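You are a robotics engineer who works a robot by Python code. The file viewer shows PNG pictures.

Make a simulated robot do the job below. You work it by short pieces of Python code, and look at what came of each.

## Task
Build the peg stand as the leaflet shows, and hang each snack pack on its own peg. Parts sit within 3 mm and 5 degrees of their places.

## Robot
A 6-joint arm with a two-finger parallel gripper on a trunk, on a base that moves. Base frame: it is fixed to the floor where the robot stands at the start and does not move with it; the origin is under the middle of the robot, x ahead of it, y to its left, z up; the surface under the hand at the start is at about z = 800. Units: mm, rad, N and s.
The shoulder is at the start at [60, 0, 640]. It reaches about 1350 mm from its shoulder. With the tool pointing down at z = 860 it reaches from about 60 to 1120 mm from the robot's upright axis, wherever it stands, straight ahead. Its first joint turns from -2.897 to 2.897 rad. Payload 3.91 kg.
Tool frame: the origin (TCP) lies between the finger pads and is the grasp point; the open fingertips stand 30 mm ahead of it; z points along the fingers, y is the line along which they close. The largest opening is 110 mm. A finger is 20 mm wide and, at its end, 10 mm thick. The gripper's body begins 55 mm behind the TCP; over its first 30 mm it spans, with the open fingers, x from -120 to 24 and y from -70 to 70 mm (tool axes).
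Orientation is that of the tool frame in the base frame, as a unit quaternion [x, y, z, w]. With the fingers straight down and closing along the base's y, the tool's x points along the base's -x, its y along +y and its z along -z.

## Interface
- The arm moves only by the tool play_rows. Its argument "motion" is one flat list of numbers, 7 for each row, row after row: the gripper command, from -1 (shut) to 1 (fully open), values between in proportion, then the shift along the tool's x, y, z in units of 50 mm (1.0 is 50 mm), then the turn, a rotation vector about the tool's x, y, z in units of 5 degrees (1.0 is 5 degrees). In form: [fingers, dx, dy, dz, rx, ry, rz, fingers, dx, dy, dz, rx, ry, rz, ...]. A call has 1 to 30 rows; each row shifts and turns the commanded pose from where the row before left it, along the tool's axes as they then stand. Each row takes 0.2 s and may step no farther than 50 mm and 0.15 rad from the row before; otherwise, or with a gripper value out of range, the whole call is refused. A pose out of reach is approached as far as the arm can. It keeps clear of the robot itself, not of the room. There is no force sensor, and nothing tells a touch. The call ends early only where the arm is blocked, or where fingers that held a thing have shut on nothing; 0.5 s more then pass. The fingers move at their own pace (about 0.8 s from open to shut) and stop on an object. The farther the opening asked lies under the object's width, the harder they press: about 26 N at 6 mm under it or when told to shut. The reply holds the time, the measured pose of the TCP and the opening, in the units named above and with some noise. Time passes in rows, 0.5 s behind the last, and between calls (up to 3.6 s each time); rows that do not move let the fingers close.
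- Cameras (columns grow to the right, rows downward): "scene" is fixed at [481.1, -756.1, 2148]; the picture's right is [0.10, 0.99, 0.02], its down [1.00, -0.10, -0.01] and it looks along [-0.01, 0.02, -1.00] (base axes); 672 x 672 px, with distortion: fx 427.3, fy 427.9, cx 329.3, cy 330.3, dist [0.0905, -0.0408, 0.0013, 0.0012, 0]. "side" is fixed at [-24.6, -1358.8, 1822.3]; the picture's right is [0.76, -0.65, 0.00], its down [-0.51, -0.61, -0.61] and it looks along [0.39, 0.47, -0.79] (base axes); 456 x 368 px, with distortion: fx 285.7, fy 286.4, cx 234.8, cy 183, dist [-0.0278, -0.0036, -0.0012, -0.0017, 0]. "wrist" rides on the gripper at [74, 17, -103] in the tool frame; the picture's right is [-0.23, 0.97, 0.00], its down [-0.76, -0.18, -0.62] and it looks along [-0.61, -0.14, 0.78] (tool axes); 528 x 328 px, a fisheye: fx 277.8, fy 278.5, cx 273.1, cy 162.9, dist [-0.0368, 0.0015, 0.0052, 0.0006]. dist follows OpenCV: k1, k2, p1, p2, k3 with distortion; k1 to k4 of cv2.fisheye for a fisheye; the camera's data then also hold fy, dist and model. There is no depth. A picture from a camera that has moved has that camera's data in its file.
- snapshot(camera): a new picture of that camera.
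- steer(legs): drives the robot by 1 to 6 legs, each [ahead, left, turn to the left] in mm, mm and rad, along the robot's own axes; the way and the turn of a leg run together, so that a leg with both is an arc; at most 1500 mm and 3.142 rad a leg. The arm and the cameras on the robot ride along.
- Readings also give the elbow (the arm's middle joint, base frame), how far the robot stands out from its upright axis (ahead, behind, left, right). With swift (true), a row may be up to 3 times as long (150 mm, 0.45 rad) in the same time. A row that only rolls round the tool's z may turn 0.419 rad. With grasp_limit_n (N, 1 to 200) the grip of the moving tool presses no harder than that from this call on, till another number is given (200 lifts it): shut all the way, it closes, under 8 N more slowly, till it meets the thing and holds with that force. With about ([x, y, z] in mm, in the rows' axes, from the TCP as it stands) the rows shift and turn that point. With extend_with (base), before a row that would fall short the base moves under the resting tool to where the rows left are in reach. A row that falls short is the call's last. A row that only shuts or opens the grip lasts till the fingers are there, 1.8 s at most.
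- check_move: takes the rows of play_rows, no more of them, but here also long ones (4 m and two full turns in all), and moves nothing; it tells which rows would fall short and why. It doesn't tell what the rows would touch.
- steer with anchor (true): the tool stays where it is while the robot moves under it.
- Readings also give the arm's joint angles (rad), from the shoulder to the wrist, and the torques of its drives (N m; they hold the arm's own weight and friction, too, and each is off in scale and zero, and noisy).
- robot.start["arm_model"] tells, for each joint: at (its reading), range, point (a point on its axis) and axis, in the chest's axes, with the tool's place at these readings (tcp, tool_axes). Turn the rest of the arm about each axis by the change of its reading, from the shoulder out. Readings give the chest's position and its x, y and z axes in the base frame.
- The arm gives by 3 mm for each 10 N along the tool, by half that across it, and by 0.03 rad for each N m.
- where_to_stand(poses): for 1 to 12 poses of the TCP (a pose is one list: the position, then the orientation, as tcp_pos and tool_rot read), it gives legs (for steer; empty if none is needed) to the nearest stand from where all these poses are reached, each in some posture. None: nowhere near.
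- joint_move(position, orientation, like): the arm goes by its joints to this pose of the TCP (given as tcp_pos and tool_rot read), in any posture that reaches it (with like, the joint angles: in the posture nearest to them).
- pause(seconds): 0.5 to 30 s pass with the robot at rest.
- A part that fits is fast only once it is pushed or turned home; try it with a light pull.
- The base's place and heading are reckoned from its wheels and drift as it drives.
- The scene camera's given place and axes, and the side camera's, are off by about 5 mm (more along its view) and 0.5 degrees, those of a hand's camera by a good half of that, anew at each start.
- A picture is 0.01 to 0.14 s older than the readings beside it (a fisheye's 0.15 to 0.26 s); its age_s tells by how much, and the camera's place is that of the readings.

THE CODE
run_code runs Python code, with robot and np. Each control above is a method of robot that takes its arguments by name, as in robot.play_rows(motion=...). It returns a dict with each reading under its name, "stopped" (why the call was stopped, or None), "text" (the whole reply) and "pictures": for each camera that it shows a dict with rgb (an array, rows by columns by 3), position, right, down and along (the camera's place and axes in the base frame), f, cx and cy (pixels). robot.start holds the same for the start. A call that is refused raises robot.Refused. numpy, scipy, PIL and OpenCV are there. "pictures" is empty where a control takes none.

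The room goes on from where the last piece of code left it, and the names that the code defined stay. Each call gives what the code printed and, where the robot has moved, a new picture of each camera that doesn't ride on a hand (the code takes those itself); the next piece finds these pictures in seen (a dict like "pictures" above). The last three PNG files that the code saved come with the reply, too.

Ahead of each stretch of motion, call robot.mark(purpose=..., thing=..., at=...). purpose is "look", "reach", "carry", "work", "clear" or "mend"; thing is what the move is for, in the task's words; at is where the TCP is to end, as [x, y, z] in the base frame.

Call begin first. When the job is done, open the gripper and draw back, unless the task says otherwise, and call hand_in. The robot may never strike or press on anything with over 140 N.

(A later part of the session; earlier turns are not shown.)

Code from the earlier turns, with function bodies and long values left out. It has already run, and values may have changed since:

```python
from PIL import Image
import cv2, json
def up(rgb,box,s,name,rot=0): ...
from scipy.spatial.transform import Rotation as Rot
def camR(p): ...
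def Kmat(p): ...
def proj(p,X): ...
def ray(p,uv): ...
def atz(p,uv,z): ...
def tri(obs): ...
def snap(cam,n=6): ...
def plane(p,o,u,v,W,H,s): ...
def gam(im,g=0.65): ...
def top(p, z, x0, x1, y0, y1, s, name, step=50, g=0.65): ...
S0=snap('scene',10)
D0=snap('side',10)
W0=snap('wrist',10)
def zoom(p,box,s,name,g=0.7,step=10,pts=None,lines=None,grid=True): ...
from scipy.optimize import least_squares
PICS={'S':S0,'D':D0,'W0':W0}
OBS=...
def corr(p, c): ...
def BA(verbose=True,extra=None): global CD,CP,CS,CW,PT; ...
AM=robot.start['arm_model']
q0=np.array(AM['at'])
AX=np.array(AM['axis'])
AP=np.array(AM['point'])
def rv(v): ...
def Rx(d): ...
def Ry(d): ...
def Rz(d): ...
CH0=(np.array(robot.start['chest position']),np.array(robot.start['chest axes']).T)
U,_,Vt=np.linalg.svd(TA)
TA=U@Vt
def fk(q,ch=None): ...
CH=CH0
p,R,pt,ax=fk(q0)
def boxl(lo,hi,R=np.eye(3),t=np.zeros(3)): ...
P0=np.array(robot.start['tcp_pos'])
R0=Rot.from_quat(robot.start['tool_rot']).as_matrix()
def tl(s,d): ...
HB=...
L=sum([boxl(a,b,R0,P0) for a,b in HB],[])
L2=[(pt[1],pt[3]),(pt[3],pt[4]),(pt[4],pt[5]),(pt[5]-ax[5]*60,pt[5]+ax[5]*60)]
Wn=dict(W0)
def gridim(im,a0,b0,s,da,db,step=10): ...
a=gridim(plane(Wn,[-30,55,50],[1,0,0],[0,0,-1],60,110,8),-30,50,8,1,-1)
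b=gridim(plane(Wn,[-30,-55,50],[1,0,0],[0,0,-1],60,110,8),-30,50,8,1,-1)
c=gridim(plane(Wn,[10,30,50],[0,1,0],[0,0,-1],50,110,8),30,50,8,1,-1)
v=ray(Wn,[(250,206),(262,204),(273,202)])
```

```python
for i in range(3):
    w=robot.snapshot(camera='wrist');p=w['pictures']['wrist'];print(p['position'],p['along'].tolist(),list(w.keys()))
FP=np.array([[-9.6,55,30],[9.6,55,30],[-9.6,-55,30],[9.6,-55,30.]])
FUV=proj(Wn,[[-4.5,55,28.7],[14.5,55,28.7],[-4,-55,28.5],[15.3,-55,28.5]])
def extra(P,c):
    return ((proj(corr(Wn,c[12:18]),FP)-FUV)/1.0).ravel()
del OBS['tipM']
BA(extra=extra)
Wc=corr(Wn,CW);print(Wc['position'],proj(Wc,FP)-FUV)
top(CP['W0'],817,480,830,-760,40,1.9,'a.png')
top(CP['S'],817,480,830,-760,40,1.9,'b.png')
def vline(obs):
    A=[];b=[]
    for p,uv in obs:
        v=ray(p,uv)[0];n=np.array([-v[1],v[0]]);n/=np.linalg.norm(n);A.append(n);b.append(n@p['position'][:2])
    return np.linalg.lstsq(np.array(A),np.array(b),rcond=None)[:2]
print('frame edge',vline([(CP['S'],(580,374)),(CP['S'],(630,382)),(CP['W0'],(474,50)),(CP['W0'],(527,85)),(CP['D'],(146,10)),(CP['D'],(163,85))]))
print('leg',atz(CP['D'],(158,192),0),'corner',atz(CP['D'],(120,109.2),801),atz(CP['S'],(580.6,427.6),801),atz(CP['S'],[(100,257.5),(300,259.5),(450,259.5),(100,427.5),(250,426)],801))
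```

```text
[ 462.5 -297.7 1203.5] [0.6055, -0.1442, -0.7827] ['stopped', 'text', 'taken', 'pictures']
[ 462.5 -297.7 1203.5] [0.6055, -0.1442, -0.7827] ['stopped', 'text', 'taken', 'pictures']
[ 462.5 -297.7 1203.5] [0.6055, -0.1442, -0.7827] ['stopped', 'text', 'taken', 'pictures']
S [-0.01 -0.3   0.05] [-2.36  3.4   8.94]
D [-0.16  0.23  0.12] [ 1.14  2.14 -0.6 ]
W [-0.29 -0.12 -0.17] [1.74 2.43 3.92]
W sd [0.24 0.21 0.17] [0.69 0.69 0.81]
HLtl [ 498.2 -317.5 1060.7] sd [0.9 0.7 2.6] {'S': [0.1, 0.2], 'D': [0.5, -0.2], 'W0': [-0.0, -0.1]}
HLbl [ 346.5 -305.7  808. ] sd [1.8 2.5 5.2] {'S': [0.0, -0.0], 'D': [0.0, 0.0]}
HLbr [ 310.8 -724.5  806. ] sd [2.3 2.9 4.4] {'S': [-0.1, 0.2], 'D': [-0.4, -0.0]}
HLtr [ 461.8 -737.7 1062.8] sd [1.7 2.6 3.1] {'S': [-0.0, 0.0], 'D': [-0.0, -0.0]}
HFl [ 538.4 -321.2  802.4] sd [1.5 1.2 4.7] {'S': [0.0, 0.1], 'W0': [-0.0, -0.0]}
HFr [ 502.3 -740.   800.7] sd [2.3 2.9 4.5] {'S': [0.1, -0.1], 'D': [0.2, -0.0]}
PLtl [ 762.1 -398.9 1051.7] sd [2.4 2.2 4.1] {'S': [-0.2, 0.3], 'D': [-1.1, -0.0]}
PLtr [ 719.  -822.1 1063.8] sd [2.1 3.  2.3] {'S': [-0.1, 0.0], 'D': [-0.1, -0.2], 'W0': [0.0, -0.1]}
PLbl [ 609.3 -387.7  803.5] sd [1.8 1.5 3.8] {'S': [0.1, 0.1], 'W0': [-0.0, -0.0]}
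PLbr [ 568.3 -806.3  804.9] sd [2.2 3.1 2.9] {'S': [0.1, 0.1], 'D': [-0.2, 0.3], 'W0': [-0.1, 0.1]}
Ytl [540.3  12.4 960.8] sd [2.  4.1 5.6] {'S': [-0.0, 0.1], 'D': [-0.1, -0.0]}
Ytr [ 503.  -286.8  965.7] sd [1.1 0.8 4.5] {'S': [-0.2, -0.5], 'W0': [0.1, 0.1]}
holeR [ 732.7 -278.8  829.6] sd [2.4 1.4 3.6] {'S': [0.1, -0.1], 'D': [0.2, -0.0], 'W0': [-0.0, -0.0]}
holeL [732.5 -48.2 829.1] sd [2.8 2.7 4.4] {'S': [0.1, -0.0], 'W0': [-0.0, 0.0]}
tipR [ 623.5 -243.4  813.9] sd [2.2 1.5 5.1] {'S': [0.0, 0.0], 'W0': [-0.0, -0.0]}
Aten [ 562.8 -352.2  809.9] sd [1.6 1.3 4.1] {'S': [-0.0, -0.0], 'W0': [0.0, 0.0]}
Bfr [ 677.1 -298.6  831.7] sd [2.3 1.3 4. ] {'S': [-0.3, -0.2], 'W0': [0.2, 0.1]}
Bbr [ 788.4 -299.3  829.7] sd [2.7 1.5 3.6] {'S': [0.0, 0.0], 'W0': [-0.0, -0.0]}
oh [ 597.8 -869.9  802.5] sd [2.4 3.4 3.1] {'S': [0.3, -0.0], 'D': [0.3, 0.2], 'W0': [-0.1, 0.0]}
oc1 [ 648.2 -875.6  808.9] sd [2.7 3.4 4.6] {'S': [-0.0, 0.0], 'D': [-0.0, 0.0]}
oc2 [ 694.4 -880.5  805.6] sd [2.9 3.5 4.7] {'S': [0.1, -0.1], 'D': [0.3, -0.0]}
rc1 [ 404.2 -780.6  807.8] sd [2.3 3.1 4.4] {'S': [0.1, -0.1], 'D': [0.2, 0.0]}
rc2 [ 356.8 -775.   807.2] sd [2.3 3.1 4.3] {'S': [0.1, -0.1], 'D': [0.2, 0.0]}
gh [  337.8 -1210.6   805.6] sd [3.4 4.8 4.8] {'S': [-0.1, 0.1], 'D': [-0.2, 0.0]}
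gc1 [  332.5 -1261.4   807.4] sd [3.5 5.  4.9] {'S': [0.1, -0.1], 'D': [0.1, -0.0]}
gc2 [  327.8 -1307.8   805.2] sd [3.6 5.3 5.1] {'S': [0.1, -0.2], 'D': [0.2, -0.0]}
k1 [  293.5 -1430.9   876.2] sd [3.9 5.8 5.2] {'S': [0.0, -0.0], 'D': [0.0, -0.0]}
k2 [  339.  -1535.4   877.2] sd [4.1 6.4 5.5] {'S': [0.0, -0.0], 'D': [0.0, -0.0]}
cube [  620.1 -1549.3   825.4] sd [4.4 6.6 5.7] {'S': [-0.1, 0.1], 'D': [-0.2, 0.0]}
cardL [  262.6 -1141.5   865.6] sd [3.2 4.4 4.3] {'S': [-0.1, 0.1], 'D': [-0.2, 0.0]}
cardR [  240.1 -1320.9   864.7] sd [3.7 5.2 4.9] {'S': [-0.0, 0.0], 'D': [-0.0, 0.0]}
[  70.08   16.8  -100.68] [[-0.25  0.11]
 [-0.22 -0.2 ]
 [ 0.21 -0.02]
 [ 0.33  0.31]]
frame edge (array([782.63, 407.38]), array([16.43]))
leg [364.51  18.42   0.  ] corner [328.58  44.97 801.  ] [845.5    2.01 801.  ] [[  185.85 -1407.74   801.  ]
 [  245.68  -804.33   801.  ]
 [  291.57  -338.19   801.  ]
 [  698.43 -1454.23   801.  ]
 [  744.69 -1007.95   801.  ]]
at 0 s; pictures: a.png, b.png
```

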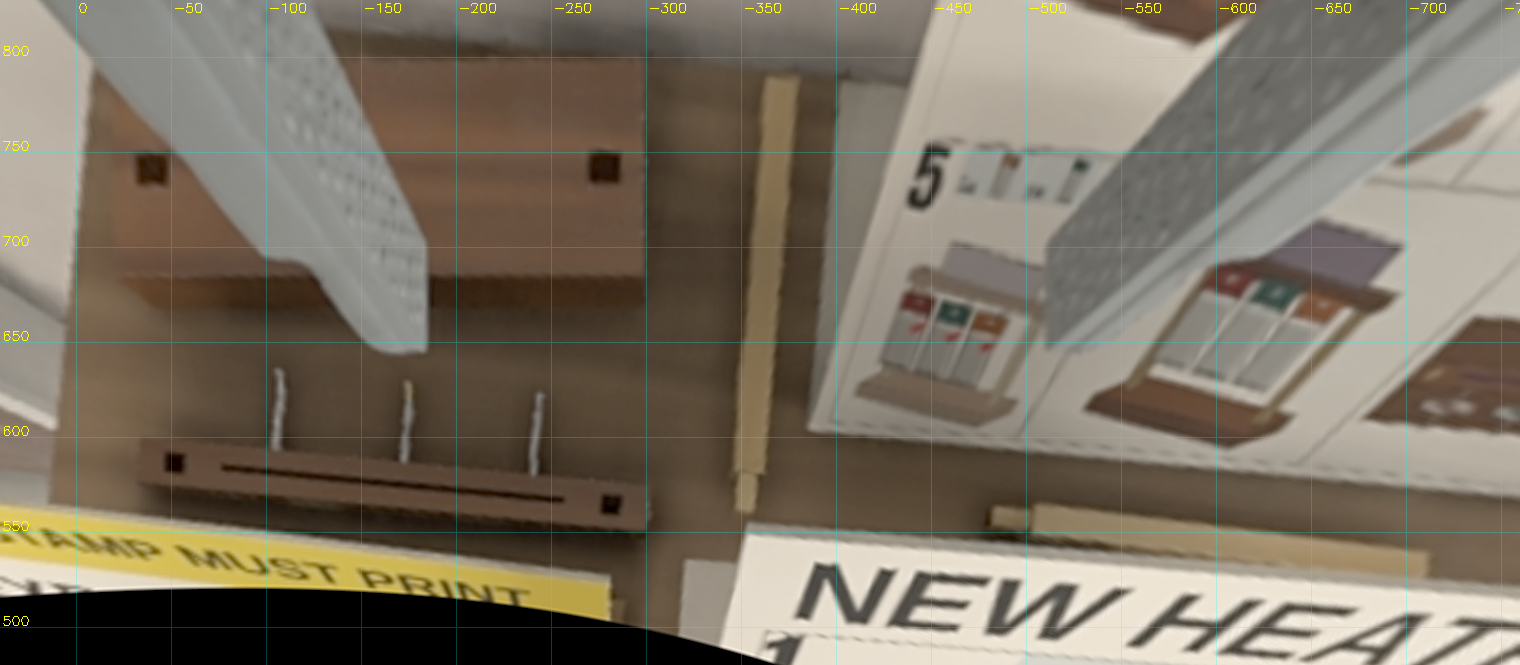

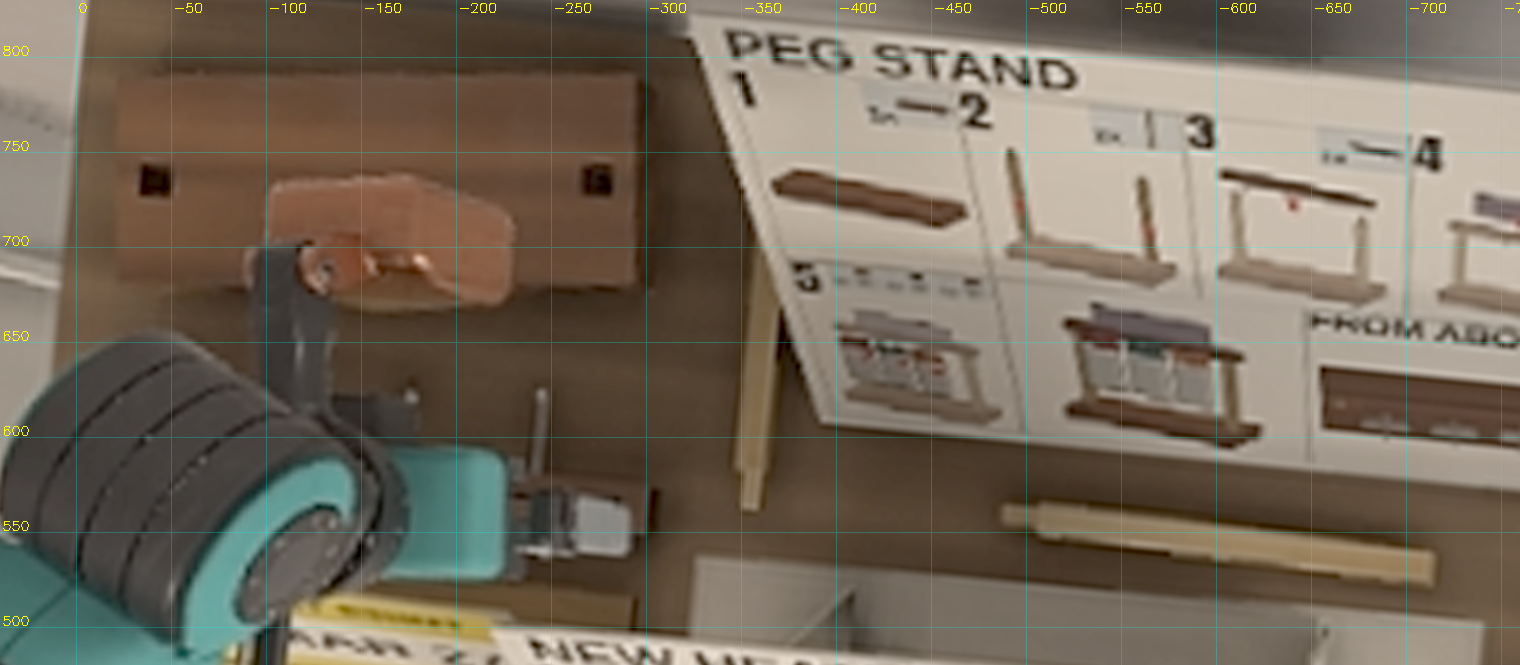

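```python
from scipy.spatial.transform import Slerp
A3=lambda *a:np.array(a,float)
RT=Rz(-5.7);TU=RT[:,0];TV=RT[:,1];EZ=A3(0,0,1)
def quad(a,b,c,d,st=8):
    a,b,c,d=[np.array(v,float) for v in(a,b,c,d)]
    n=int(max(np.linalg.norm(b-a),np.linalg.norm(c-d))/st)+2;m=int(max(np.linalg.norm(d-a),np.linalg.norm(c-b))/st)+2
    s,t=np.meshgrid(np.linspace(0,1,n),np.linspace(0,1,m));s=s.reshape(-1,1);t=t.reshape(-1,1)
    return (a*(1-s)+b*s)*(1-t)+(d*(1-s)+c*s)*t
def boxpts(lo,hi,R=np.eye(3),t=np.zeros(3),st=8):
    c=np.array([[x,y,z] for x in(lo[0],hi[0]) for y in (lo[1],hi[1]) for z in (lo[2],hi[2])],float)@R.T+t
    return np.vstack([quad(*c[list(f)],st) for f in((0,1,3,2),(4,5,7,6),(0,1,5,4),(2,3,7,6),(0,2,6,4),(1,3,7,5))])
def sbox(uvs,z,st=12):
    c=atz(CP['S'],uvs,z);d=c.copy();d[:,2]=800
    return np.vstack([quad(*c,st)]+[quad(c[i],c[(i+1)%4],d[(i+1)%4],d[i],st) for i in range(4)])
def rect(u0,v0,u1,v1): return [(u0,v0),(u1,v0),(u1,v1),(u0,v1)]
for n,s,d in(('basket',(288,273.5),(210.5,210.5)),('basket',(210.5,273.5),(244.5,257)),('tray',(177,331.5),(299.5,256)),('div',(264,370.5),(279,188)),('ybl',(478,306.5),(160,119))):
    print(n,tri([(CP['S'],s),(CP['D'],d)]))
OB={}
OB['heater']=quad(PT['HLbl']-5*EZ,PT['HLbr']-5*EZ,PT['HLtr']+2*TU,PT['HLtl']+2*TU+EZ,6)
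for i,g in enumerate([A3(521,-408,803),A3(497,-657,803)]):
    OB['gus%d'%i]=quad(g,g-180*TU,g-45*TU+230*EZ,g-45*TU+230*EZ)
OB['pegleaf']=quad(PT['PLbl'],PT['PLbr'],PT['PLtr'],A3(760,-401,1063),6)
OB['yellow']=quad(A3(504,-287,966),A3(535,13,966),A3(486,18,805),A3(456,-282,805),6)
OB['base']=boxpts((677,-299,800),(788,-28,830))
OB['basket']=sbox(rect(210,272.5,288.5,337),862)
OB['rack']=sbox(rect(190,349,265,404),862)
OB['tray']=sbox(rect(95,331,179,357),845)
OB['sealer']=sbox(rect(0,287,112,317),875)
OB['card']=boxpts((-2,-90,0),(2,90,65),Rz(-7.2),A3(251,-1231,800))
OB['frame']=quad((783,400,0),(783,400,1800),(885,390,1800),(885,390,0),20)
OB['bar']=boxpts((-12,-135,0),(55,135,19),RT,A3(576,-166.5,800))
OB['postA']=boxpts((0,-8,0),(230,8,16),Rz(-4.8),A3(561,-352,800))
OB['postB']=boxpts((0,-8,0),(230,8,16),Rz(-97),A3(559,-486,800))
TC=A3(329,50,800)
OB['tedge']=np.vstack([quad(TC,TC-2000*TV,TC-2000*TV-40*EZ,TC-40*EZ,15),quad(TC,TC+520*TU,TC+520*TU-40*EZ,TC-40*EZ,15)])
WALL=A3(845.5,2,0)@TU
def hand(w):
    h=w/2
    return {'copper':((-121,-47,-104),(-79,32,-44)),'cbr':((-102,-10,-142),(0,20,-100)),'body':((-24,-58,-108),(24,58,-55)),'back':((-44,-30,-110),(0,30,-70)),
    'carr':((-14,-h-16,-66),(14,h+16,-42)),'cam':((62,0,-132),(100,38,-95)),'cambr':((20,0,-145),(90,30,-108)),
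    'f1':((-10,h,-55),(10,h+10,30)),'f2':((-10,-h-10,-55),(10,-h,30)),'g1':((-10,h,-55),(10,h+15,2)),'g2':((-10,-h-15,-55),(10,-h,2))}
def sd_box(P,lo,hi):
    lo=np.array(lo);hi=np.array(hi);d=np.abs(P-(lo+hi)/2)-(hi-lo)/2
    return np.linalg.norm(np.maximum(d,0),axis=1)+np.minimum(d.max(1),0)
def sd_cap(P,a,b,r):
    t=np.clip((P-a)@(b-a)/((b-a)@(b-a)),0,1);return np.linalg.norm(P-a-t[:,None]*(b-a),axis=1)-r
def sd_cyl(P,c,ax,r,h):
    t=(P-c)@ax;d=np.c_[np.linalg.norm(P-c-t[:,None]*ax,axis=1)-r,np.abs(t)-h]
    return np.linalg.norm(np.maximum(d,0),axis=1)+np.minimum(d.max(1),0)
FKO=A3(0,0,0)
def ik(p,R,q,ch=None):
    q=np.array(q,float);J_=[0,1,3,4,5,6]
    for it in range(100):
        pp,RR,pt,ax=fk(q,ch);e=np.r_[(p-pp-FKO)/300,Rot.from_matrix(R@RR.T).as_rotvec()]
        if np.linalg.norm(e)<1e-4:return q,True
        J=np.vstack([np.cross(ax,pp-pt).T/300,ax.T])[:,J_]
        dq=J.T@np.linalg.solve(J@J.T+1e-4*np.eye(6),e);m=np.abs(dq).max()
        q[J_]+=dq*min(1,.3/m)
    return q,False
def ik0(p,R,ch=None,flip=False):
    ch=ch or CH;w=ch[1].T@(p-205*R[:,2]-ch[0]);best=None
    for q5 in(0,-1.2,1.2):
      for q7 in(0,2,-2):
        q,ok=ik(p,R,[-np.arctan2(w[1],w[0]),.3,0,1.4,q5,-1.2 if flip else 1.2,q7],ch)
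        if ok and q[3]>0:
            if (q[5]<0)!=flip:q[4]+=np.pi;q[5]*=-1;q[6]+=np.pi
            return (q+np.pi)%(2*np.pi)-np.pi
    return None
def corners(lo,hi): return np.array([[x,y,z] for x in(lo[0],hi[0]) for y in (lo[1],hi[1]) for z in (lo[2],hi[2])],float)
# WX: reckoned base frame -> room frame (changes as the base drifts)
WX=(np.eye(3),np.zeros(3))
def clear(p,R,q,w,skip=(),ch=None,held=None,n=3):
    pp,RR,pt,ax=fk(q,ch);pt=pt+(p-pp)
    p=WX[0]@p+WX[1];R=WX[0]@R;pt=pt@WX[0].T+WX[1];ax=ax@WX[0].T
    out=[];H=hand(w)
    for on,P in OB.items():
        if on in skip:continue
        c=[(sd_cap(P,pt[1],pt[3],85).min(),'upper'),(sd_cap(P,pt[3]-40*ax[3],pt[3]+40*ax[3],80).min(),'elbow'),(sd_cap(P,pt[3],pt[4],58).min(),'fore0'),(sd_cap(P,pt[4],pt[5]-20*ax[4],46).min(),'fore')]
        Pn=P[np.linalg.norm(P-(p-80*R[:,2]),axis=1)<340]
        if len(Pn):
            c+=[(sd_cyl(Pn,pt[5],ax[5],42,50).min(),'wrist'),(sd_cap(Pn,pt[5],p-125*R[:,2],35).min(),'flange')]
            Pt=(Pn-p)@R
            c+=[(sd_box(Pt,*b).min(),k) for k,b in H.items()]
            if held is not None:
                c+=[(sd_box((Pt-held[3])@held[2],held[0],held[1]).min(),'held')]
        d,k=min(c);out.append((round(float(d),1),k,on))
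    cw=[(WALL-((corners(*b)@R.T+p)@TU).max(),k) for k,b in H.items()]+[(WALL-pt[5]@TU-60,'wrist'),(WALL-pt[3]@TU-110,'elbow')]
    ct=[((corners(*b)@R.T+p)[:,2].min()-800,k) for k,b in H.items() if k not in('f1','f2')]
    if held is not None:
        hc=(corners(held[0],held[1])@held[2].T+held[3])@R.T+p;cw.append((WALL-(hc@TU).max(),'held'))
    d,k=min(cw);out.append((round(float(d),1),k,'wall'));d,k=min(ct);out.append((round(float(d),1),k,'table'))
    return sorted(out)[:n]
def chest(x,y,h):
    return (A3(x,y,0)+Rz(h)@A3(58.7,-.4,640.3),Rz(h)@CH0[1])
def grip(yaw,tilt,roll=0):
    # fingers lean by tilt toward heading yaw; camera on the opposite side
    return Rz(yaw)@Rx(roll)@Ry(-tilt)@np.diag([-1.,1,-1])
def postgrasp(t0,yaw,s,tilt,roll=0,gap=2.0):
    R=grip(yaw,tilt,roll);c=A3(*t0,808)+Rz(yaw)[:,0]*s
    t=np.radians(tilt);d=30-(8-gap-10*abs(np.sin(t)))/np.cos(t)
    return c-d*R[:,2],R,d
for st in[(0,0,0),(100,300,0),(300,380,0),(430,370,0)]:
    ch=chest(*st);print(st)
    for nm,t0,yaw,opts in(('postB',(559,-486),-97,[(s,t,0) for s in(40,60,90) for t in(0,20,30,40,45)]),('postA',(561,-352),-4.8,[(s,t,r) for s in(40,60,80,100) for t in(0,15,25,30,35) for r in(0,-8)])):
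        res=[]
        for s,t,r in opts:
            p,R,d=postgrasp(t0,yaw,s,t,r);q=ik0(p,R,ch)
            if q is not None:res.append((clear(p,R,q,30,(nm,),ch,n=2),(s,t,r),q.round(2).tolist()))
        for x in sorted(res,reverse=True)[:5]:print('  ',nm,*x)
L=sum([boxl(a,b,R0,P0) for a,b in hand(110).values()],[])
zoom(CP['S'],(460,280,600,410),7,'a.png',lines=L,grid=False)
zoom(CP['D'],(130,5,230,100),10,'b.png',lines=L,grid=False)
```

```text
basket (array([ 293.42, -842.2 ,  855.21]), [array([ 0. , -0.1]), array([0.1, 0. ])])
basket (array([  270.43, -1072.54,   846.37]), [array([ 0.2, -0.2]), array([ 0.2, -0. ])])
tray (array([  433.18, -1194.81,   824.77]), [array([-0.,  0.]), array([-0.,  0.])])
div (array([ 575.91, -941.94,  860.09]), [array([-0.3,  0.4]), array([-0.3,  0. ])])
ybl (array([ 431.78, -284.54,  882.91]), [array([ 3.5, -6. ]), array([4.1, 0.3])])
(0, 0, 0)
   postB [(-30.4, 'fore', 'heater'), (5.4, 'body', 'gus0')] (40, 45, 0) [0.61, 0.16, 0.0, 1.96, -0.96, 0.86, 1.68]
   postB [(-33.6, 'fore', 'heater'), (16.2, 'f1', 'pegleaf')] (40, 0, 0) [0.81, 0.26, 0.0, 1.69, 0.0, 1.18, 0.88]
   postB [(-34.1, 'fore', 'heater'), (8.3, 'copper', 'gus1')] (60, 0, 0) [0.83, 0.29, 0.0, 1.67, 0.0, 1.19, 0.86]
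   postB [(-35.0, 'fore', 'heater'), (8.3, 'copper', 'gus1')] (90, 0, 0) [0.86, 0.32, 0.0, 1.62, 0.0, 1.2, 0.83]
   postB [(-39.7, 'fore', 'heater'), (-4.0, 'fore', 'gus0')] (40, 20, 0) [0.72, 0.19, 0.0, 1.81, -0.35, 0.96, 1.15]
   postA [(5.0, 'g2', 'pegleaf'), (12.9, 'fore', 'heater')] (60, 0, -8) [0.52, 0.15, 0.0, 1.85, -0.14, 1.09, -0.38]
   postA [(2.2, 'fore', 'heater'), (3.9, 'body', 'pegleaf')] (100, 15, -8) [0.54, 0.13, 0.0, 1.89, -0.01, 0.83, -0.46]
   postA [(0.3, 'body', 'pegleaf'), (21.9, 'fore', 'heater')] (80, 0, -8) [0.51, 0.18, 0.0, 1.81, -0.14, 1.1, -0.36]
   postA [(0.2, 'copper', 'pegleaf'), (3.7, 'fore', 'heater')] (40, 0, -8) [0.54, 0.12, 0.0, 1.88, -0.14, 1.08, -0.39]
   postA [(-2.7, 'body', 'pegleaf'), (5.2, 'fore', 'heater')] (80, 0, 0) [0.55, 0.2, 0.0, 1.78, 0.0, 1.16, -0.47]
(100, 300, 0)
   postB [(5.4, 'body', 'gus0'), (8.7, 'body', 'pegleaf')] (40, 45, 0) [1.01, 0.39, 0.0, 1.63, -0.84, 0.64, 1.26]
   postB [(-2.8, 'fore', 'heater'), (9.5, 'body', 'pegleaf')] (60, 45, 0) [1.02, 0.41, 0.0, 1.59, -0.82, 0.64, 1.22]
   postB [(-4.3, 'fore', 'heater'), (9.2, 'body', 'gus0')] (40, 40, 0) [1.02, 0.4, 0.0, 1.59, -0.68, 0.69, 1.11]
   postB [(-16.0, 'fore', 'heater'), (12.5, 'body', 'pegleaf')] (60, 40, 0) [1.03, 0.43, 0.0, 1.55, -0.66, 0.69, 1.07]
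   postB [(-20.1, 'fore', 'heater'), (10.1, 'body', 'pegleaf')] (90, 45, 0) [1.05, 0.45, 0.0, 1.53, -0.79, 0.64, 1.17]
   postA [(5.0, 'g2', 'pegleaf'), (18.7, 'g1', 'bar')] (60, 0, -8) [0.93, 0.36, 0.0, 1.57, -0.1, 1.12, -0.81]
   postA [(3.9, 'body', 'pegleaf'), (24.7, 'g1', 'table')] (100, 15, -8) [0.95, 0.34, 0.0, 1.6, 0.14, 0.93, -0.95]
   postA [(3.0, 'copper', 'pegleaf'), (11.2, 'fore', 'heater')] (100, 25, -8) [0.99, 0.31, 0.0, 1.67, 0.36, 0.81, -1.14]
   postA [(2.5, 'copper', 'pegleaf'), (15.9, 'cam', 'yellow')] (80, 15, -8) [0.97, 0.32, 0.0, 1.63, 0.15, 0.92, -0.98]
   postA [(1.6, 'g2', 'pegleaf'), (23.1, 'g1', 'bar')] (60, 0, 0) [0.96, 0.4, 0.0, 1.5, 0.0, 1.24, -0.87]
(300, 380, 0)
   postB [(9.7, 'fore', 'heater'), (12.5, 'body', 'pegleaf')] (60, 40, 0) [1.3, 0.42, 0.0, 1.56, -0.48, 0.55, 0.72]
   postB [(9.5, 'body', 'pegleaf'), (18.0, 'body', 'gus0')] (60, 45, 0) [1.3, 0.4, 0.0, 1.61, -0.65, 0.47, 0.89]
   postB [(9.2, 'body', 'gus0'), (11.8, 'body', 'pegleaf')] (40, 40, 0) [1.29, 0.39, 0.0, 1.61, -0.5, 0.55, 0.75]
   postB [(8.4, 'fore', 'heater'), (10.1, 'body', 'pegleaf')] (90, 45, 0) [1.31, 0.45, 0.0, 1.54, -0.61, 0.48, 0.83]
   postB [(5.4, 'body', 'gus0'), (8.7, 'body', 'pegleaf')] (40, 45, 0) [1.29, 0.37, 0.0, 1.65, -0.68, 0.46, 0.92]
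   postA [(5.0, 'g2', 'pegleaf'), (18.7, 'g1', 'bar')] (60, 0, -8) [1.21, 0.31, 0.0, 1.63, -0.07, 1.07, -1.1]
   postA [(3.9, 'body', 'pegleaf'), (24.7, 'g1', 'table')] (100, 15, -8) [1.23, 0.31, 0.0, 1.65, 0.22, 0.96, -1.28]
   postA [(3.0, 'copper', 'pegleaf'), (15.8, 'wrist', 'heater')] (100, 25, -8) [1.28, 0.29, 0.0, 1.7, 0.45, 0.91, -1.47]
   postA [(2.5, 'copper', 'pegleaf'), (15.9, 'cam', 'yellow')] (80, 15, -8) [1.26, 0.29, 0.0, 1.67, 0.23, 0.96, -1.3]
   postA [(1.6, 'g2', 'pegleaf'), (23.1, 'g1', 'bar')] (60, 0, 0) [1.23, 0.36, 0.0, 1.56, 0.0, 1.22, -1.14]
(430, 370, 0)
   postB [(13.1, 'fore', 'heater'), (16.2, 'f1', 'pegleaf')] (40, 30, 0) [1.47, 0.38, 0.0, 1.58, -0.18, 0.68, 0.34]
   postB [(13.0, 'body', 'pegleaf'), (13.4, 'fore', 'heater')] (90, 40, 0) [1.47, 0.41, 0.0, 1.57, -0.3, 0.49, 0.44]
   postB [(12.5, 'body', 'pegleaf'), (20.2, 'wrist', 'gus0')] (60, 40, 0) [1.46, 0.36, 0.0, 1.64, -0.33, 0.47, 0.47]
   postB [(10.1, 'body', 'pegleaf'), (14.3, 'wrist', 'gus0')] (90, 45, 0) [1.47, 0.39, 0.0, 1.62, -0.44, 0.38, 0.57]
   postB [(9.5, 'body', 'pegleaf'), (18.0, 'body', 'gus0')] (60, 45, 0) [1.46, 0.35, 0.0, 1.69, -0.48, 0.37, 0.62]
   postA [(5.0, 'g2', 'pegleaf'), (18.7, 'g1', 'bar')] (60, 0, -8) [1.38, 0.24, 0.0, 1.73, -0.04, 1.04, -1.27]
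   postA [(3.9, 'body', 'pegleaf'), (24.7, 'g1', 'table')] (100, 15, -8) [1.4, 0.24, 0.0, 1.75, 0.27, 0.97, -1.47]
   postA [(3.0, 'copper', 'pegleaf'), (16.0, 'wrist', 'heater')] (100, 25, -8) [1.46, 0.23, 0.0, 1.77, 0.49, 0.97, -1.66]
   postA [(2.5, 'copper', 'pegleaf'), (15.9, 'cam', 'yellow')] (80, 15, -8) [1.43, 0.23, 0.0, 1.76, 0.27, 0.98, -1.5]
   postA [(1.6, 'g2', 'pegleaf'), (23.1, 'g1', 'bar')] (60, 0, 0) [1.39, 0.29, 0.0, 1.66, 0.0, 1.19, -1.31]
at 0 s; pictures: a.png, b.png
```

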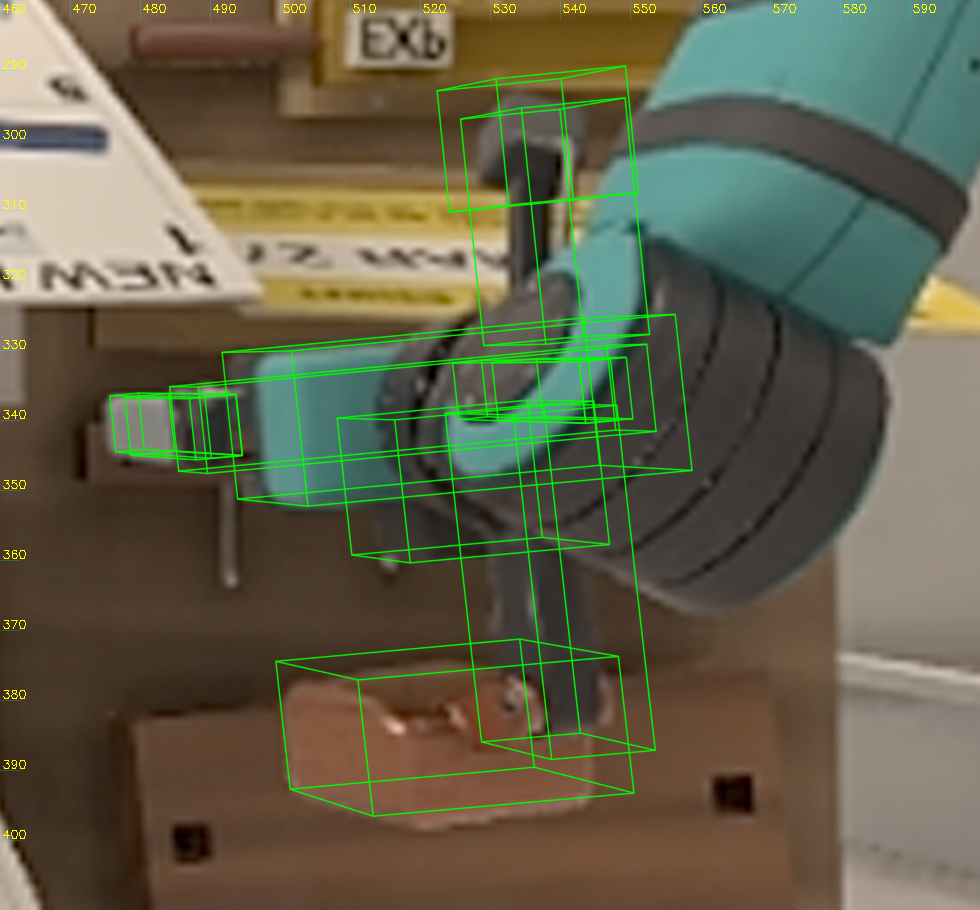

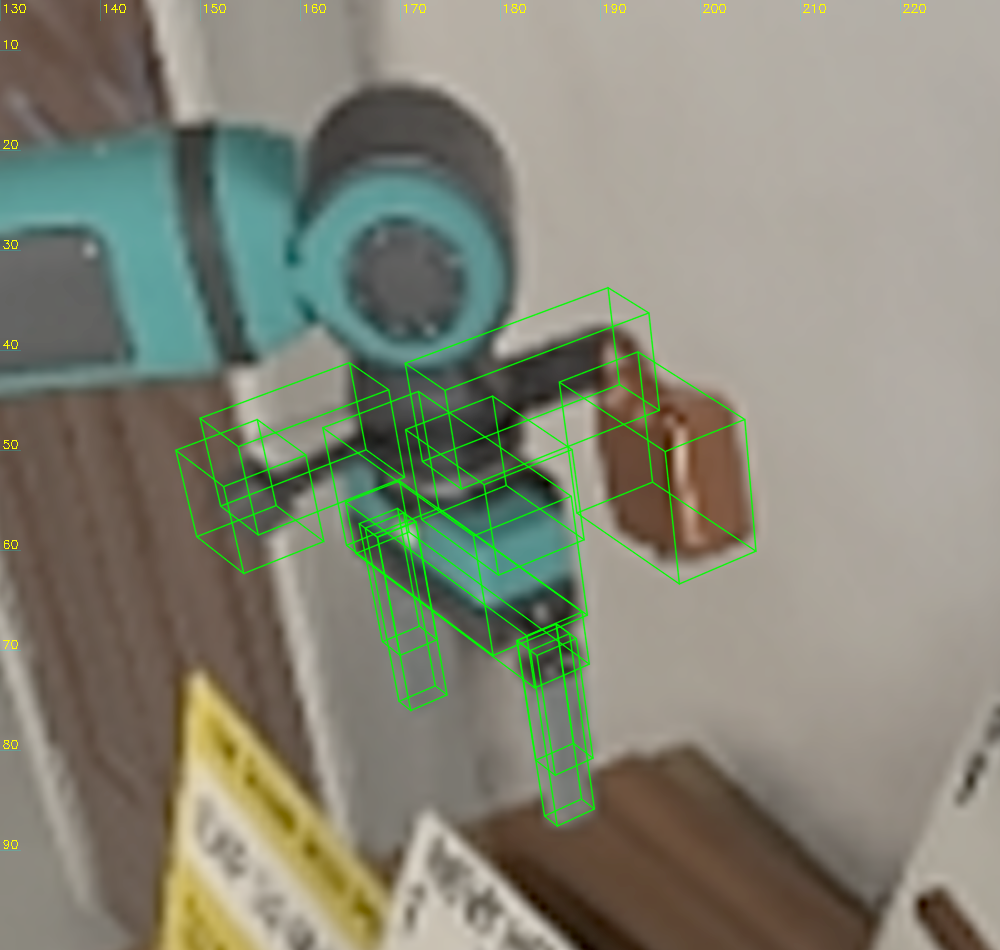

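```python
LOG=[]
def upd(r,show=True):
    global PM,RM,QM,CH,GW,FKO,TQ,BASE
    PM=np.array(r['tcp_pos']);RM=Rot.from_quat(r['tool_rot']).as_matrix();QM=np.array(r['joint angles']);GW=r['gripper_width'];TQ=np.array(r['joint torques'])
    A=np.array(r['chest axes']).T;U,_,Vt=np.linalg.svd(A)
    CH=(np.array(r['chest position']),U@Vt);FKO=PM-fk(QM)[0];BASE=np.array(r['robot x, y, heading'])
    LOG.append({k:v for k,v in r.items() if k!='pictures'})
    if show:print(r['text'])
robot.mark(purpose='reach',thing='post between the leaflets',at=[537,-314,1101])
r=robot.steer(legs=[[0,655,-1.571]],anchor=True);upd(r)
W1=snap('wrist');print({k:v for k,v in W1.items() if k!='rgb'})
zoom(W1,(0,0,528,328),2.8,'a.png',step=20)
```

```text
time_s: 13.8
tcp_pos: [579.6, -294.5, 1101.3]
tool_rot: [-0.023, 1.0, -0.001, -0.001]
gripper_width: 110.0
joint angles: [-0.176, 0.154, 0.0, 1.335, -0.002, 1.649, -1.391]
joint torques: [1.85, -36.45, 0.59, -26.13, 0.5, -0.14, 0.21]
elbow: [458.4, 235.2, 1218.6]
robot x, y, heading: [422.3, 430.9, -1.519]
stands out: [802.0, 305.0, 305.0, 305.0]
chest position: [427.4, 368.7, 639.0]
chest axes: [[0.0482, -0.9988, -0.0037], [0.9988, 0.0482, -0.0005], [0.0007, -0.0037, 1.0]]
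cut short: leg 1
{'position': array([ 505.5, -281.2, 1202.7]), 'right': array([0.18, 0.98, 0.  ]), 'down': array([ 0.77, -0.14,  0.62]), 'along': array([ 0.61, -0.11, -0.78]), 'f': 277.8, 'cx': 273.1, 'cy': 162.9, 'fy': 278.5, 'dist': array([-0.04,  0.  ,  0.01,  0.  ]), 'model': 'fisheye', 'age_s': 0.195}
at 14 s; pictures: scene, side, a.png
```

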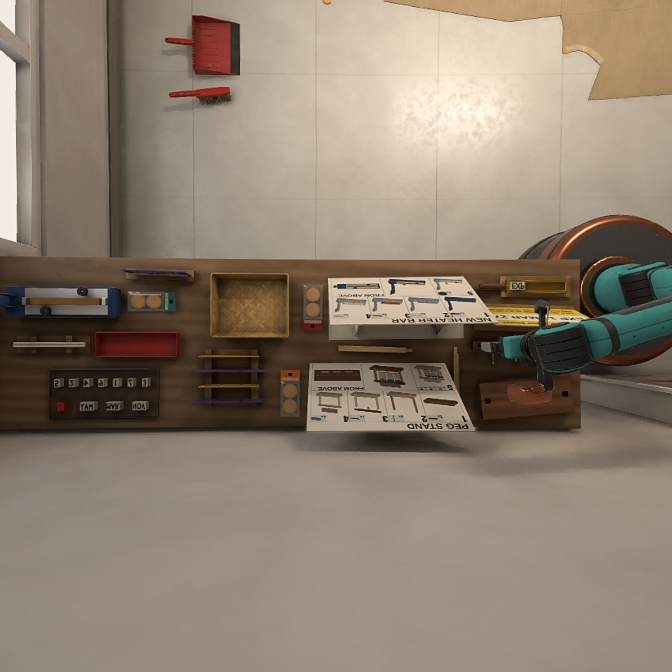

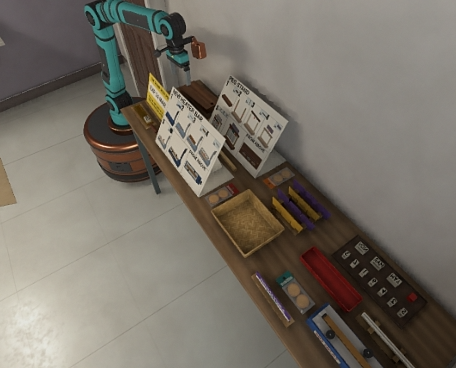

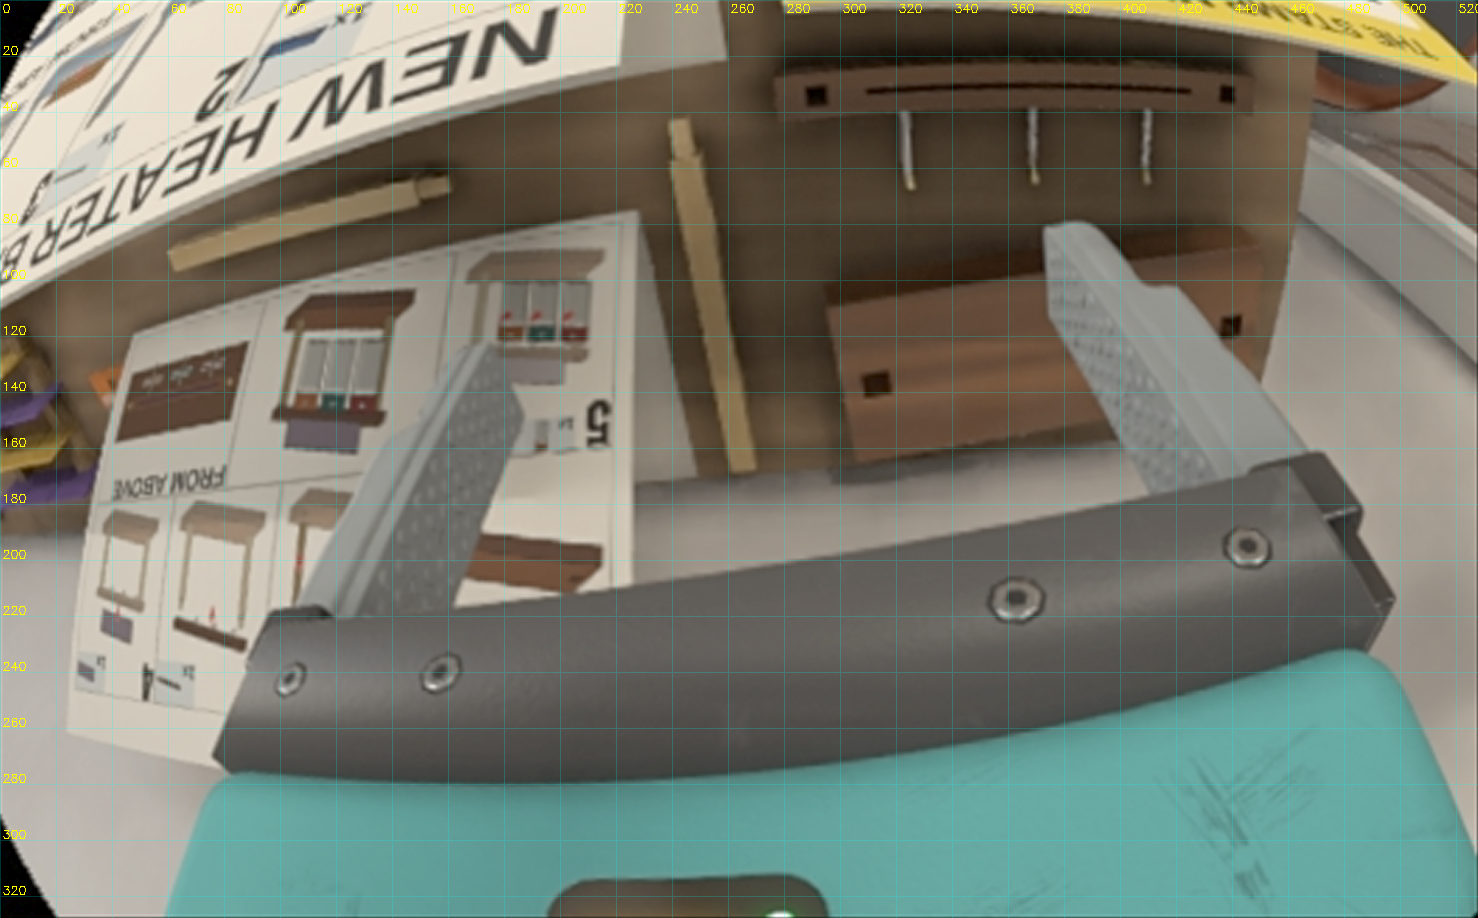

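```python
print(r['stopped'])
def blob(p,X,half=12,it=3,show=None,u=(1,0,0),v=(0,1,0)):
    X=np.array(X,float);s=6;u=np.array(u,float);v=np.array(v,float)
    for i in range(it):
        im=plane(p,X-half*u-half*v,u,v,2*half,2*half,s);g=im.astype(float).mean(2)
        bg=np.median(np.r_[g[0],g[-1],g[:,0],g[:,-1]]);lo=np.percentile(g,8)
        m=(g<(bg+lo)/2).astype(np.uint8);n,lab,st,ce=cv2.connectedComponentsWithStats(m);k=1+np.argmax(st[1:,4])
        X=X+u*(ce[k][0]/s-half)+v*(ce[k][1]/s-half)
    return tuple(proj(p,X).round(2)),np.sqrt(st[k,4])/s,X
def xf(p,T):
    q=dict(p);q['position']=T[0]@p['position']+T[1]
    for k in('right','down','along'):q[k]=T[0]@p[k]
    return q
PIV=A3(600,-300,850)
def mkT(c): R=rv(c[:3]);return R,PIV-R@PIV+c[3:]
STAND={'W0':0};SIG={}
def BA(verbose=True):
    global CS,CD,CW,PT,CP,TS,WX,Wc
    names=[n for n in OBS if len(OBS[n])>1]; wn=[k for k in PICS if k[0]=='W'];ns=max(STAND.values())
    X0=np.array([PT[n] if n in PT else tri([(CP.get(k,PICS[k]),uv) for k,uv in OBS[n].items()])[0] for n in names])
    sg=np.r_[[.009]*3,5,5,8,[.009]*3,5,5,8,[.005]*3,3,3,3,np.tile([.0015]*3+[.4]*3,len(wn)),np.tile([.002,.002,.05,30,30,1],ns)]
    nc=len(sg);o=18+6*len(wn)
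    idx={k:[i for i,n in enumerate(names) if k in OBS[n]] for k in PICS}
    uvs={k:np.array([OBS[names[i]][k] for i in idx[k]]) for k in PICS}
    sig={k:np.array([[SIG.get(names[i],.5) if k[0]=='W' else .4] for i in idx[k]]) for k in PICS}
    def cams(x):
        c=x[:nc]*sg; C={'S':corr(PICS['S'],c[:6]),'D':corr(PICS['D'],c[6:12])}
        T=[mkT(np.zeros(6))]+[mkT(c[o+6*i:o+6*i+6]) for i in range(ns)]
        for i,k in enumerate(wn): C[k]=xf(corr(PICS[k],c[12:18]+c[18+6*i:24+6*i]),T[STAND[k]])
        return C,T
    def f(x):
        C,T=cams(x);X=x[nc:].reshape(-1,3);r=[x[:nc]]
        for k in PICS:
            if len(idx[k]): r.append(((proj(C[k],X[idx[k]])-uvs[k])/sig[k]).ravel())
        r.append(extra(dict(zip(names,X)),x[:nc]*sg))
        return np.concatenate(r)
    s=least_squares(f,np.r_[np.zeros(nc),X0.ravel()],max_nfev=10)
    s=least_squares(f,s.x,loss='soft_l1',f_scale=2,max_nfev=25)
    c=s.x[:nc]*sg;CS,CD,CW=c[:6],c[6:12],c[12:18];CP,TS=cams(s.x);PT=dict(zip(names,s.x[nc:].reshape(-1,3)));WX=TS[-1];Wc=corr(Wn,CW)
    sd=np.sqrt(np.diag(np.linalg.inv(s.jac.T@s.jac)))
    print('W',np.degrees(CW[:3]),CW[3:],'sd',np.degrees((sd[:nc]*sg)[12:15]),(sd[:nc]*sg)[15:18])
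    for i in range(ns):print('stand',i+1,np.degrees(c[o+6*i:o+6*i+3]),c[o+6*i+3:o+6*i+6])
    for i,k in enumerate(wn):print(k,np.degrees(c[18+6*i:21+6*i]),c[21+6*i:24+6*i])
    if verbose:
        for i,n in enumerate(names):
            if verbose is True or n in verbose or (isinstance(verbose,str) and verbose in OBS[n]): print(n,PT[n].round(1),'sd',sd[nc+3*i:nc+3*i+3].round(1),{k:np.round(proj(CP[k],PT[n])-uv,1).tolist() for k,uv in OBS[n].items()})
def addobs(k,d):
    for n,uv in d.items(): OBS.setdefault(n,{})[k]=uv
def live(p): return xf(corr(p,CW),WX)
PICS['W1']=W1;STAND['W1']=1
addobs('W1',{'HLtl':(221.4,22.1),'HFl':(259.6,21),'PLbl':(228.2,75.4),'PLbr':(47.5,118.9),'PLtr':(23.9,261),'holeR':(312.9,137.1),'Aten':(242.5,42.5),'tipR':(325,66.4),'Bfr':(295.7,110.7),'Bbr':(304.6,165.4)})
S1=corr(snap('scene',10),CS);D1=corr(snap('side',10),CD)
for k,p in(('W0',W0),('W1',W1)):
    for n,uv,z,h in(('barR',(301.8,40.6) if k=='W0' else (291.8,34.3),818,9),('barL',(444.8,39.4) if k=='W0' else (438.2,33.6),818,9),('holeR',OBS['holeR'][k],830,13)):
        b=blob(p,atz(p,uv,z),h);print(k,n,b);addobs(k,{n:b[0]});SIG[n]=.25
addobs('W0',{'holeL':blob(CP['W0'],PT['holeL'],13)[0]});SIG['holeL']=.25
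PT['barR']=A3(565,-281.5,818);PT['barL']=A3(586.5,-52,818)
BA('W1')
L=sum([boxl(a,b,WX[0]@RM,WX[0]@PM+WX[1]) for a,b in hand(110).values()],[])
zoom(S1,(450,260,672,430),6,'a.png',lines=L,grid=False)
top(CP['W1'],816,480,830,-760,-260,3,'b.png')
zoom(D1,(70,0,230,200),6,'c.png',grid=False)
```

```text
None
W0 barR ((np.float64(301.8), np.float64(40.69)), np.float64(10.513219191940106), array([ 558.48, -280.36,  818.  ]))
W0 barL ((np.float64(444.71), np.float64(39.51)), np.float64(10.448285345771653), array([581.03, -50.02, 818.  ]))
W0 holeR ((np.float64(322.31), np.float64(141.84)), np.float64(16.09951690096459), array([ 726.77, -277.81,  830.  ]))
W1 barR ((np.float64(291.56), np.float64(34.17)), np.float64(10.551461194229608), array([ 588.32, -270.13,  818.  ]))
W1 barL ((np.float64(438.15), np.float64(33.61)), np.float64(10.390968300510893), array([602.5, -39.6, 818. ]))
W1 holeR ((np.float64(312.92), np.float64(137.02)), np.float64(16.271993663278565), array([ 755.64, -261.8 ,  830.  ]))
W [-0.22 -0.12 -0.17] [1.72 2.61 3.95] sd [0.23 0.21 0.17] [0.69 0.67 0.81]
stand 1 [-0.08  0.13 -2.13] [-29.85  -9.96   1.08]
W0 [-0.06  0.03  0.02] [ 0.03 -0.09  0.09]
W1 [ 0.05 -0.05 -0.03] [-0.    0.09 -0.12]
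HLtl [ 497.8 -317.3 1061.7] sd [0.9 0.7 2.5] {'S': [0.1, 0.1], 'D': [0.4, -0.4], 'W0': [-0.2, -0.5], 'W1': [0.1, 0.4]}
HFl [ 538.7 -320.8  802.3] sd [1.5 1.2 4.5] {'S': [0.0, 0.1], 'W0': [0.1, 0.1], 'W1': [-0.1, -0.2]}
PLtr [ 719.6 -821.6 1062.6] sd [2.2 3.  2.3] {'S': [-0.1, 0.1], 'D': [-0.2, -0.1], 'W0': [0.4, -0.2], 'W1': [-0.4, 0.1]}
PLbl [ 609.6 -387.3  803.7] sd [1.8 1.5 3.7] {'S': [0.1, 0.2], 'W0': [0.0, 0.2], 'W1': [-0.1, -0.3]}
PLbr [ 568.6 -805.8  804.1] sd [2.2 3.1 2.9] {'S': [0.1, 0.1], 'D': [-0.1, 0.3], 'W0': [0.1, 0.1], 'W1': [-0.2, 0.0]}
holeR [ 732.7 -278.4  829.7] sd [2.4 1.3 3.4] {'S': [0.0, -0.1], 'D': [0.2, -0.0], 'W0': [-0.1, -0.0], 'W1': [0.1, 0.1]}
tipR [ 624.  -242.3  812.3] sd [2.1 1.5 5. ] {'S': [0.1, 0.1], 'W0': [0.3, -0.2], 'W1': [-0.4, 0.2]}
Aten [ 563.3 -351.6  809.4] sd [1.6 1.3 4. ] {'S': [-0.0, 0.1], 'W0': [0.2, 0.1], 'W1': [-0.2, -0.2]}
Bfr [ 677.9 -297.8  831.9] sd [2.2 1.3 3.9] {'S': [-0.2, -0.0], 'W0': [0.6, 0.5], 'W1': [-0.4, -0.4]}
Bbr [ 788.1 -299.5  830. ] sd [2.7 1.6 3.5] {'S': [-0.2, -0.1], 'W0': [-0.4, -0.0], 'W1': [0.6, 0.1]}
barR [ 567.6 -280.6  805.9] sd [ 3.6  1.2 14.1] {'W0': [-0.0, 0.0], 'W1': [0.0, -0.0]}
barL [590.5 -44.  805.1] sd [ 6.5 13.3 21.3] {'W0': [-0.1, 0.0], 'W1': [0.1, -0.0]}
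at 14 s; pictures: a.png, b.png, c.png
```

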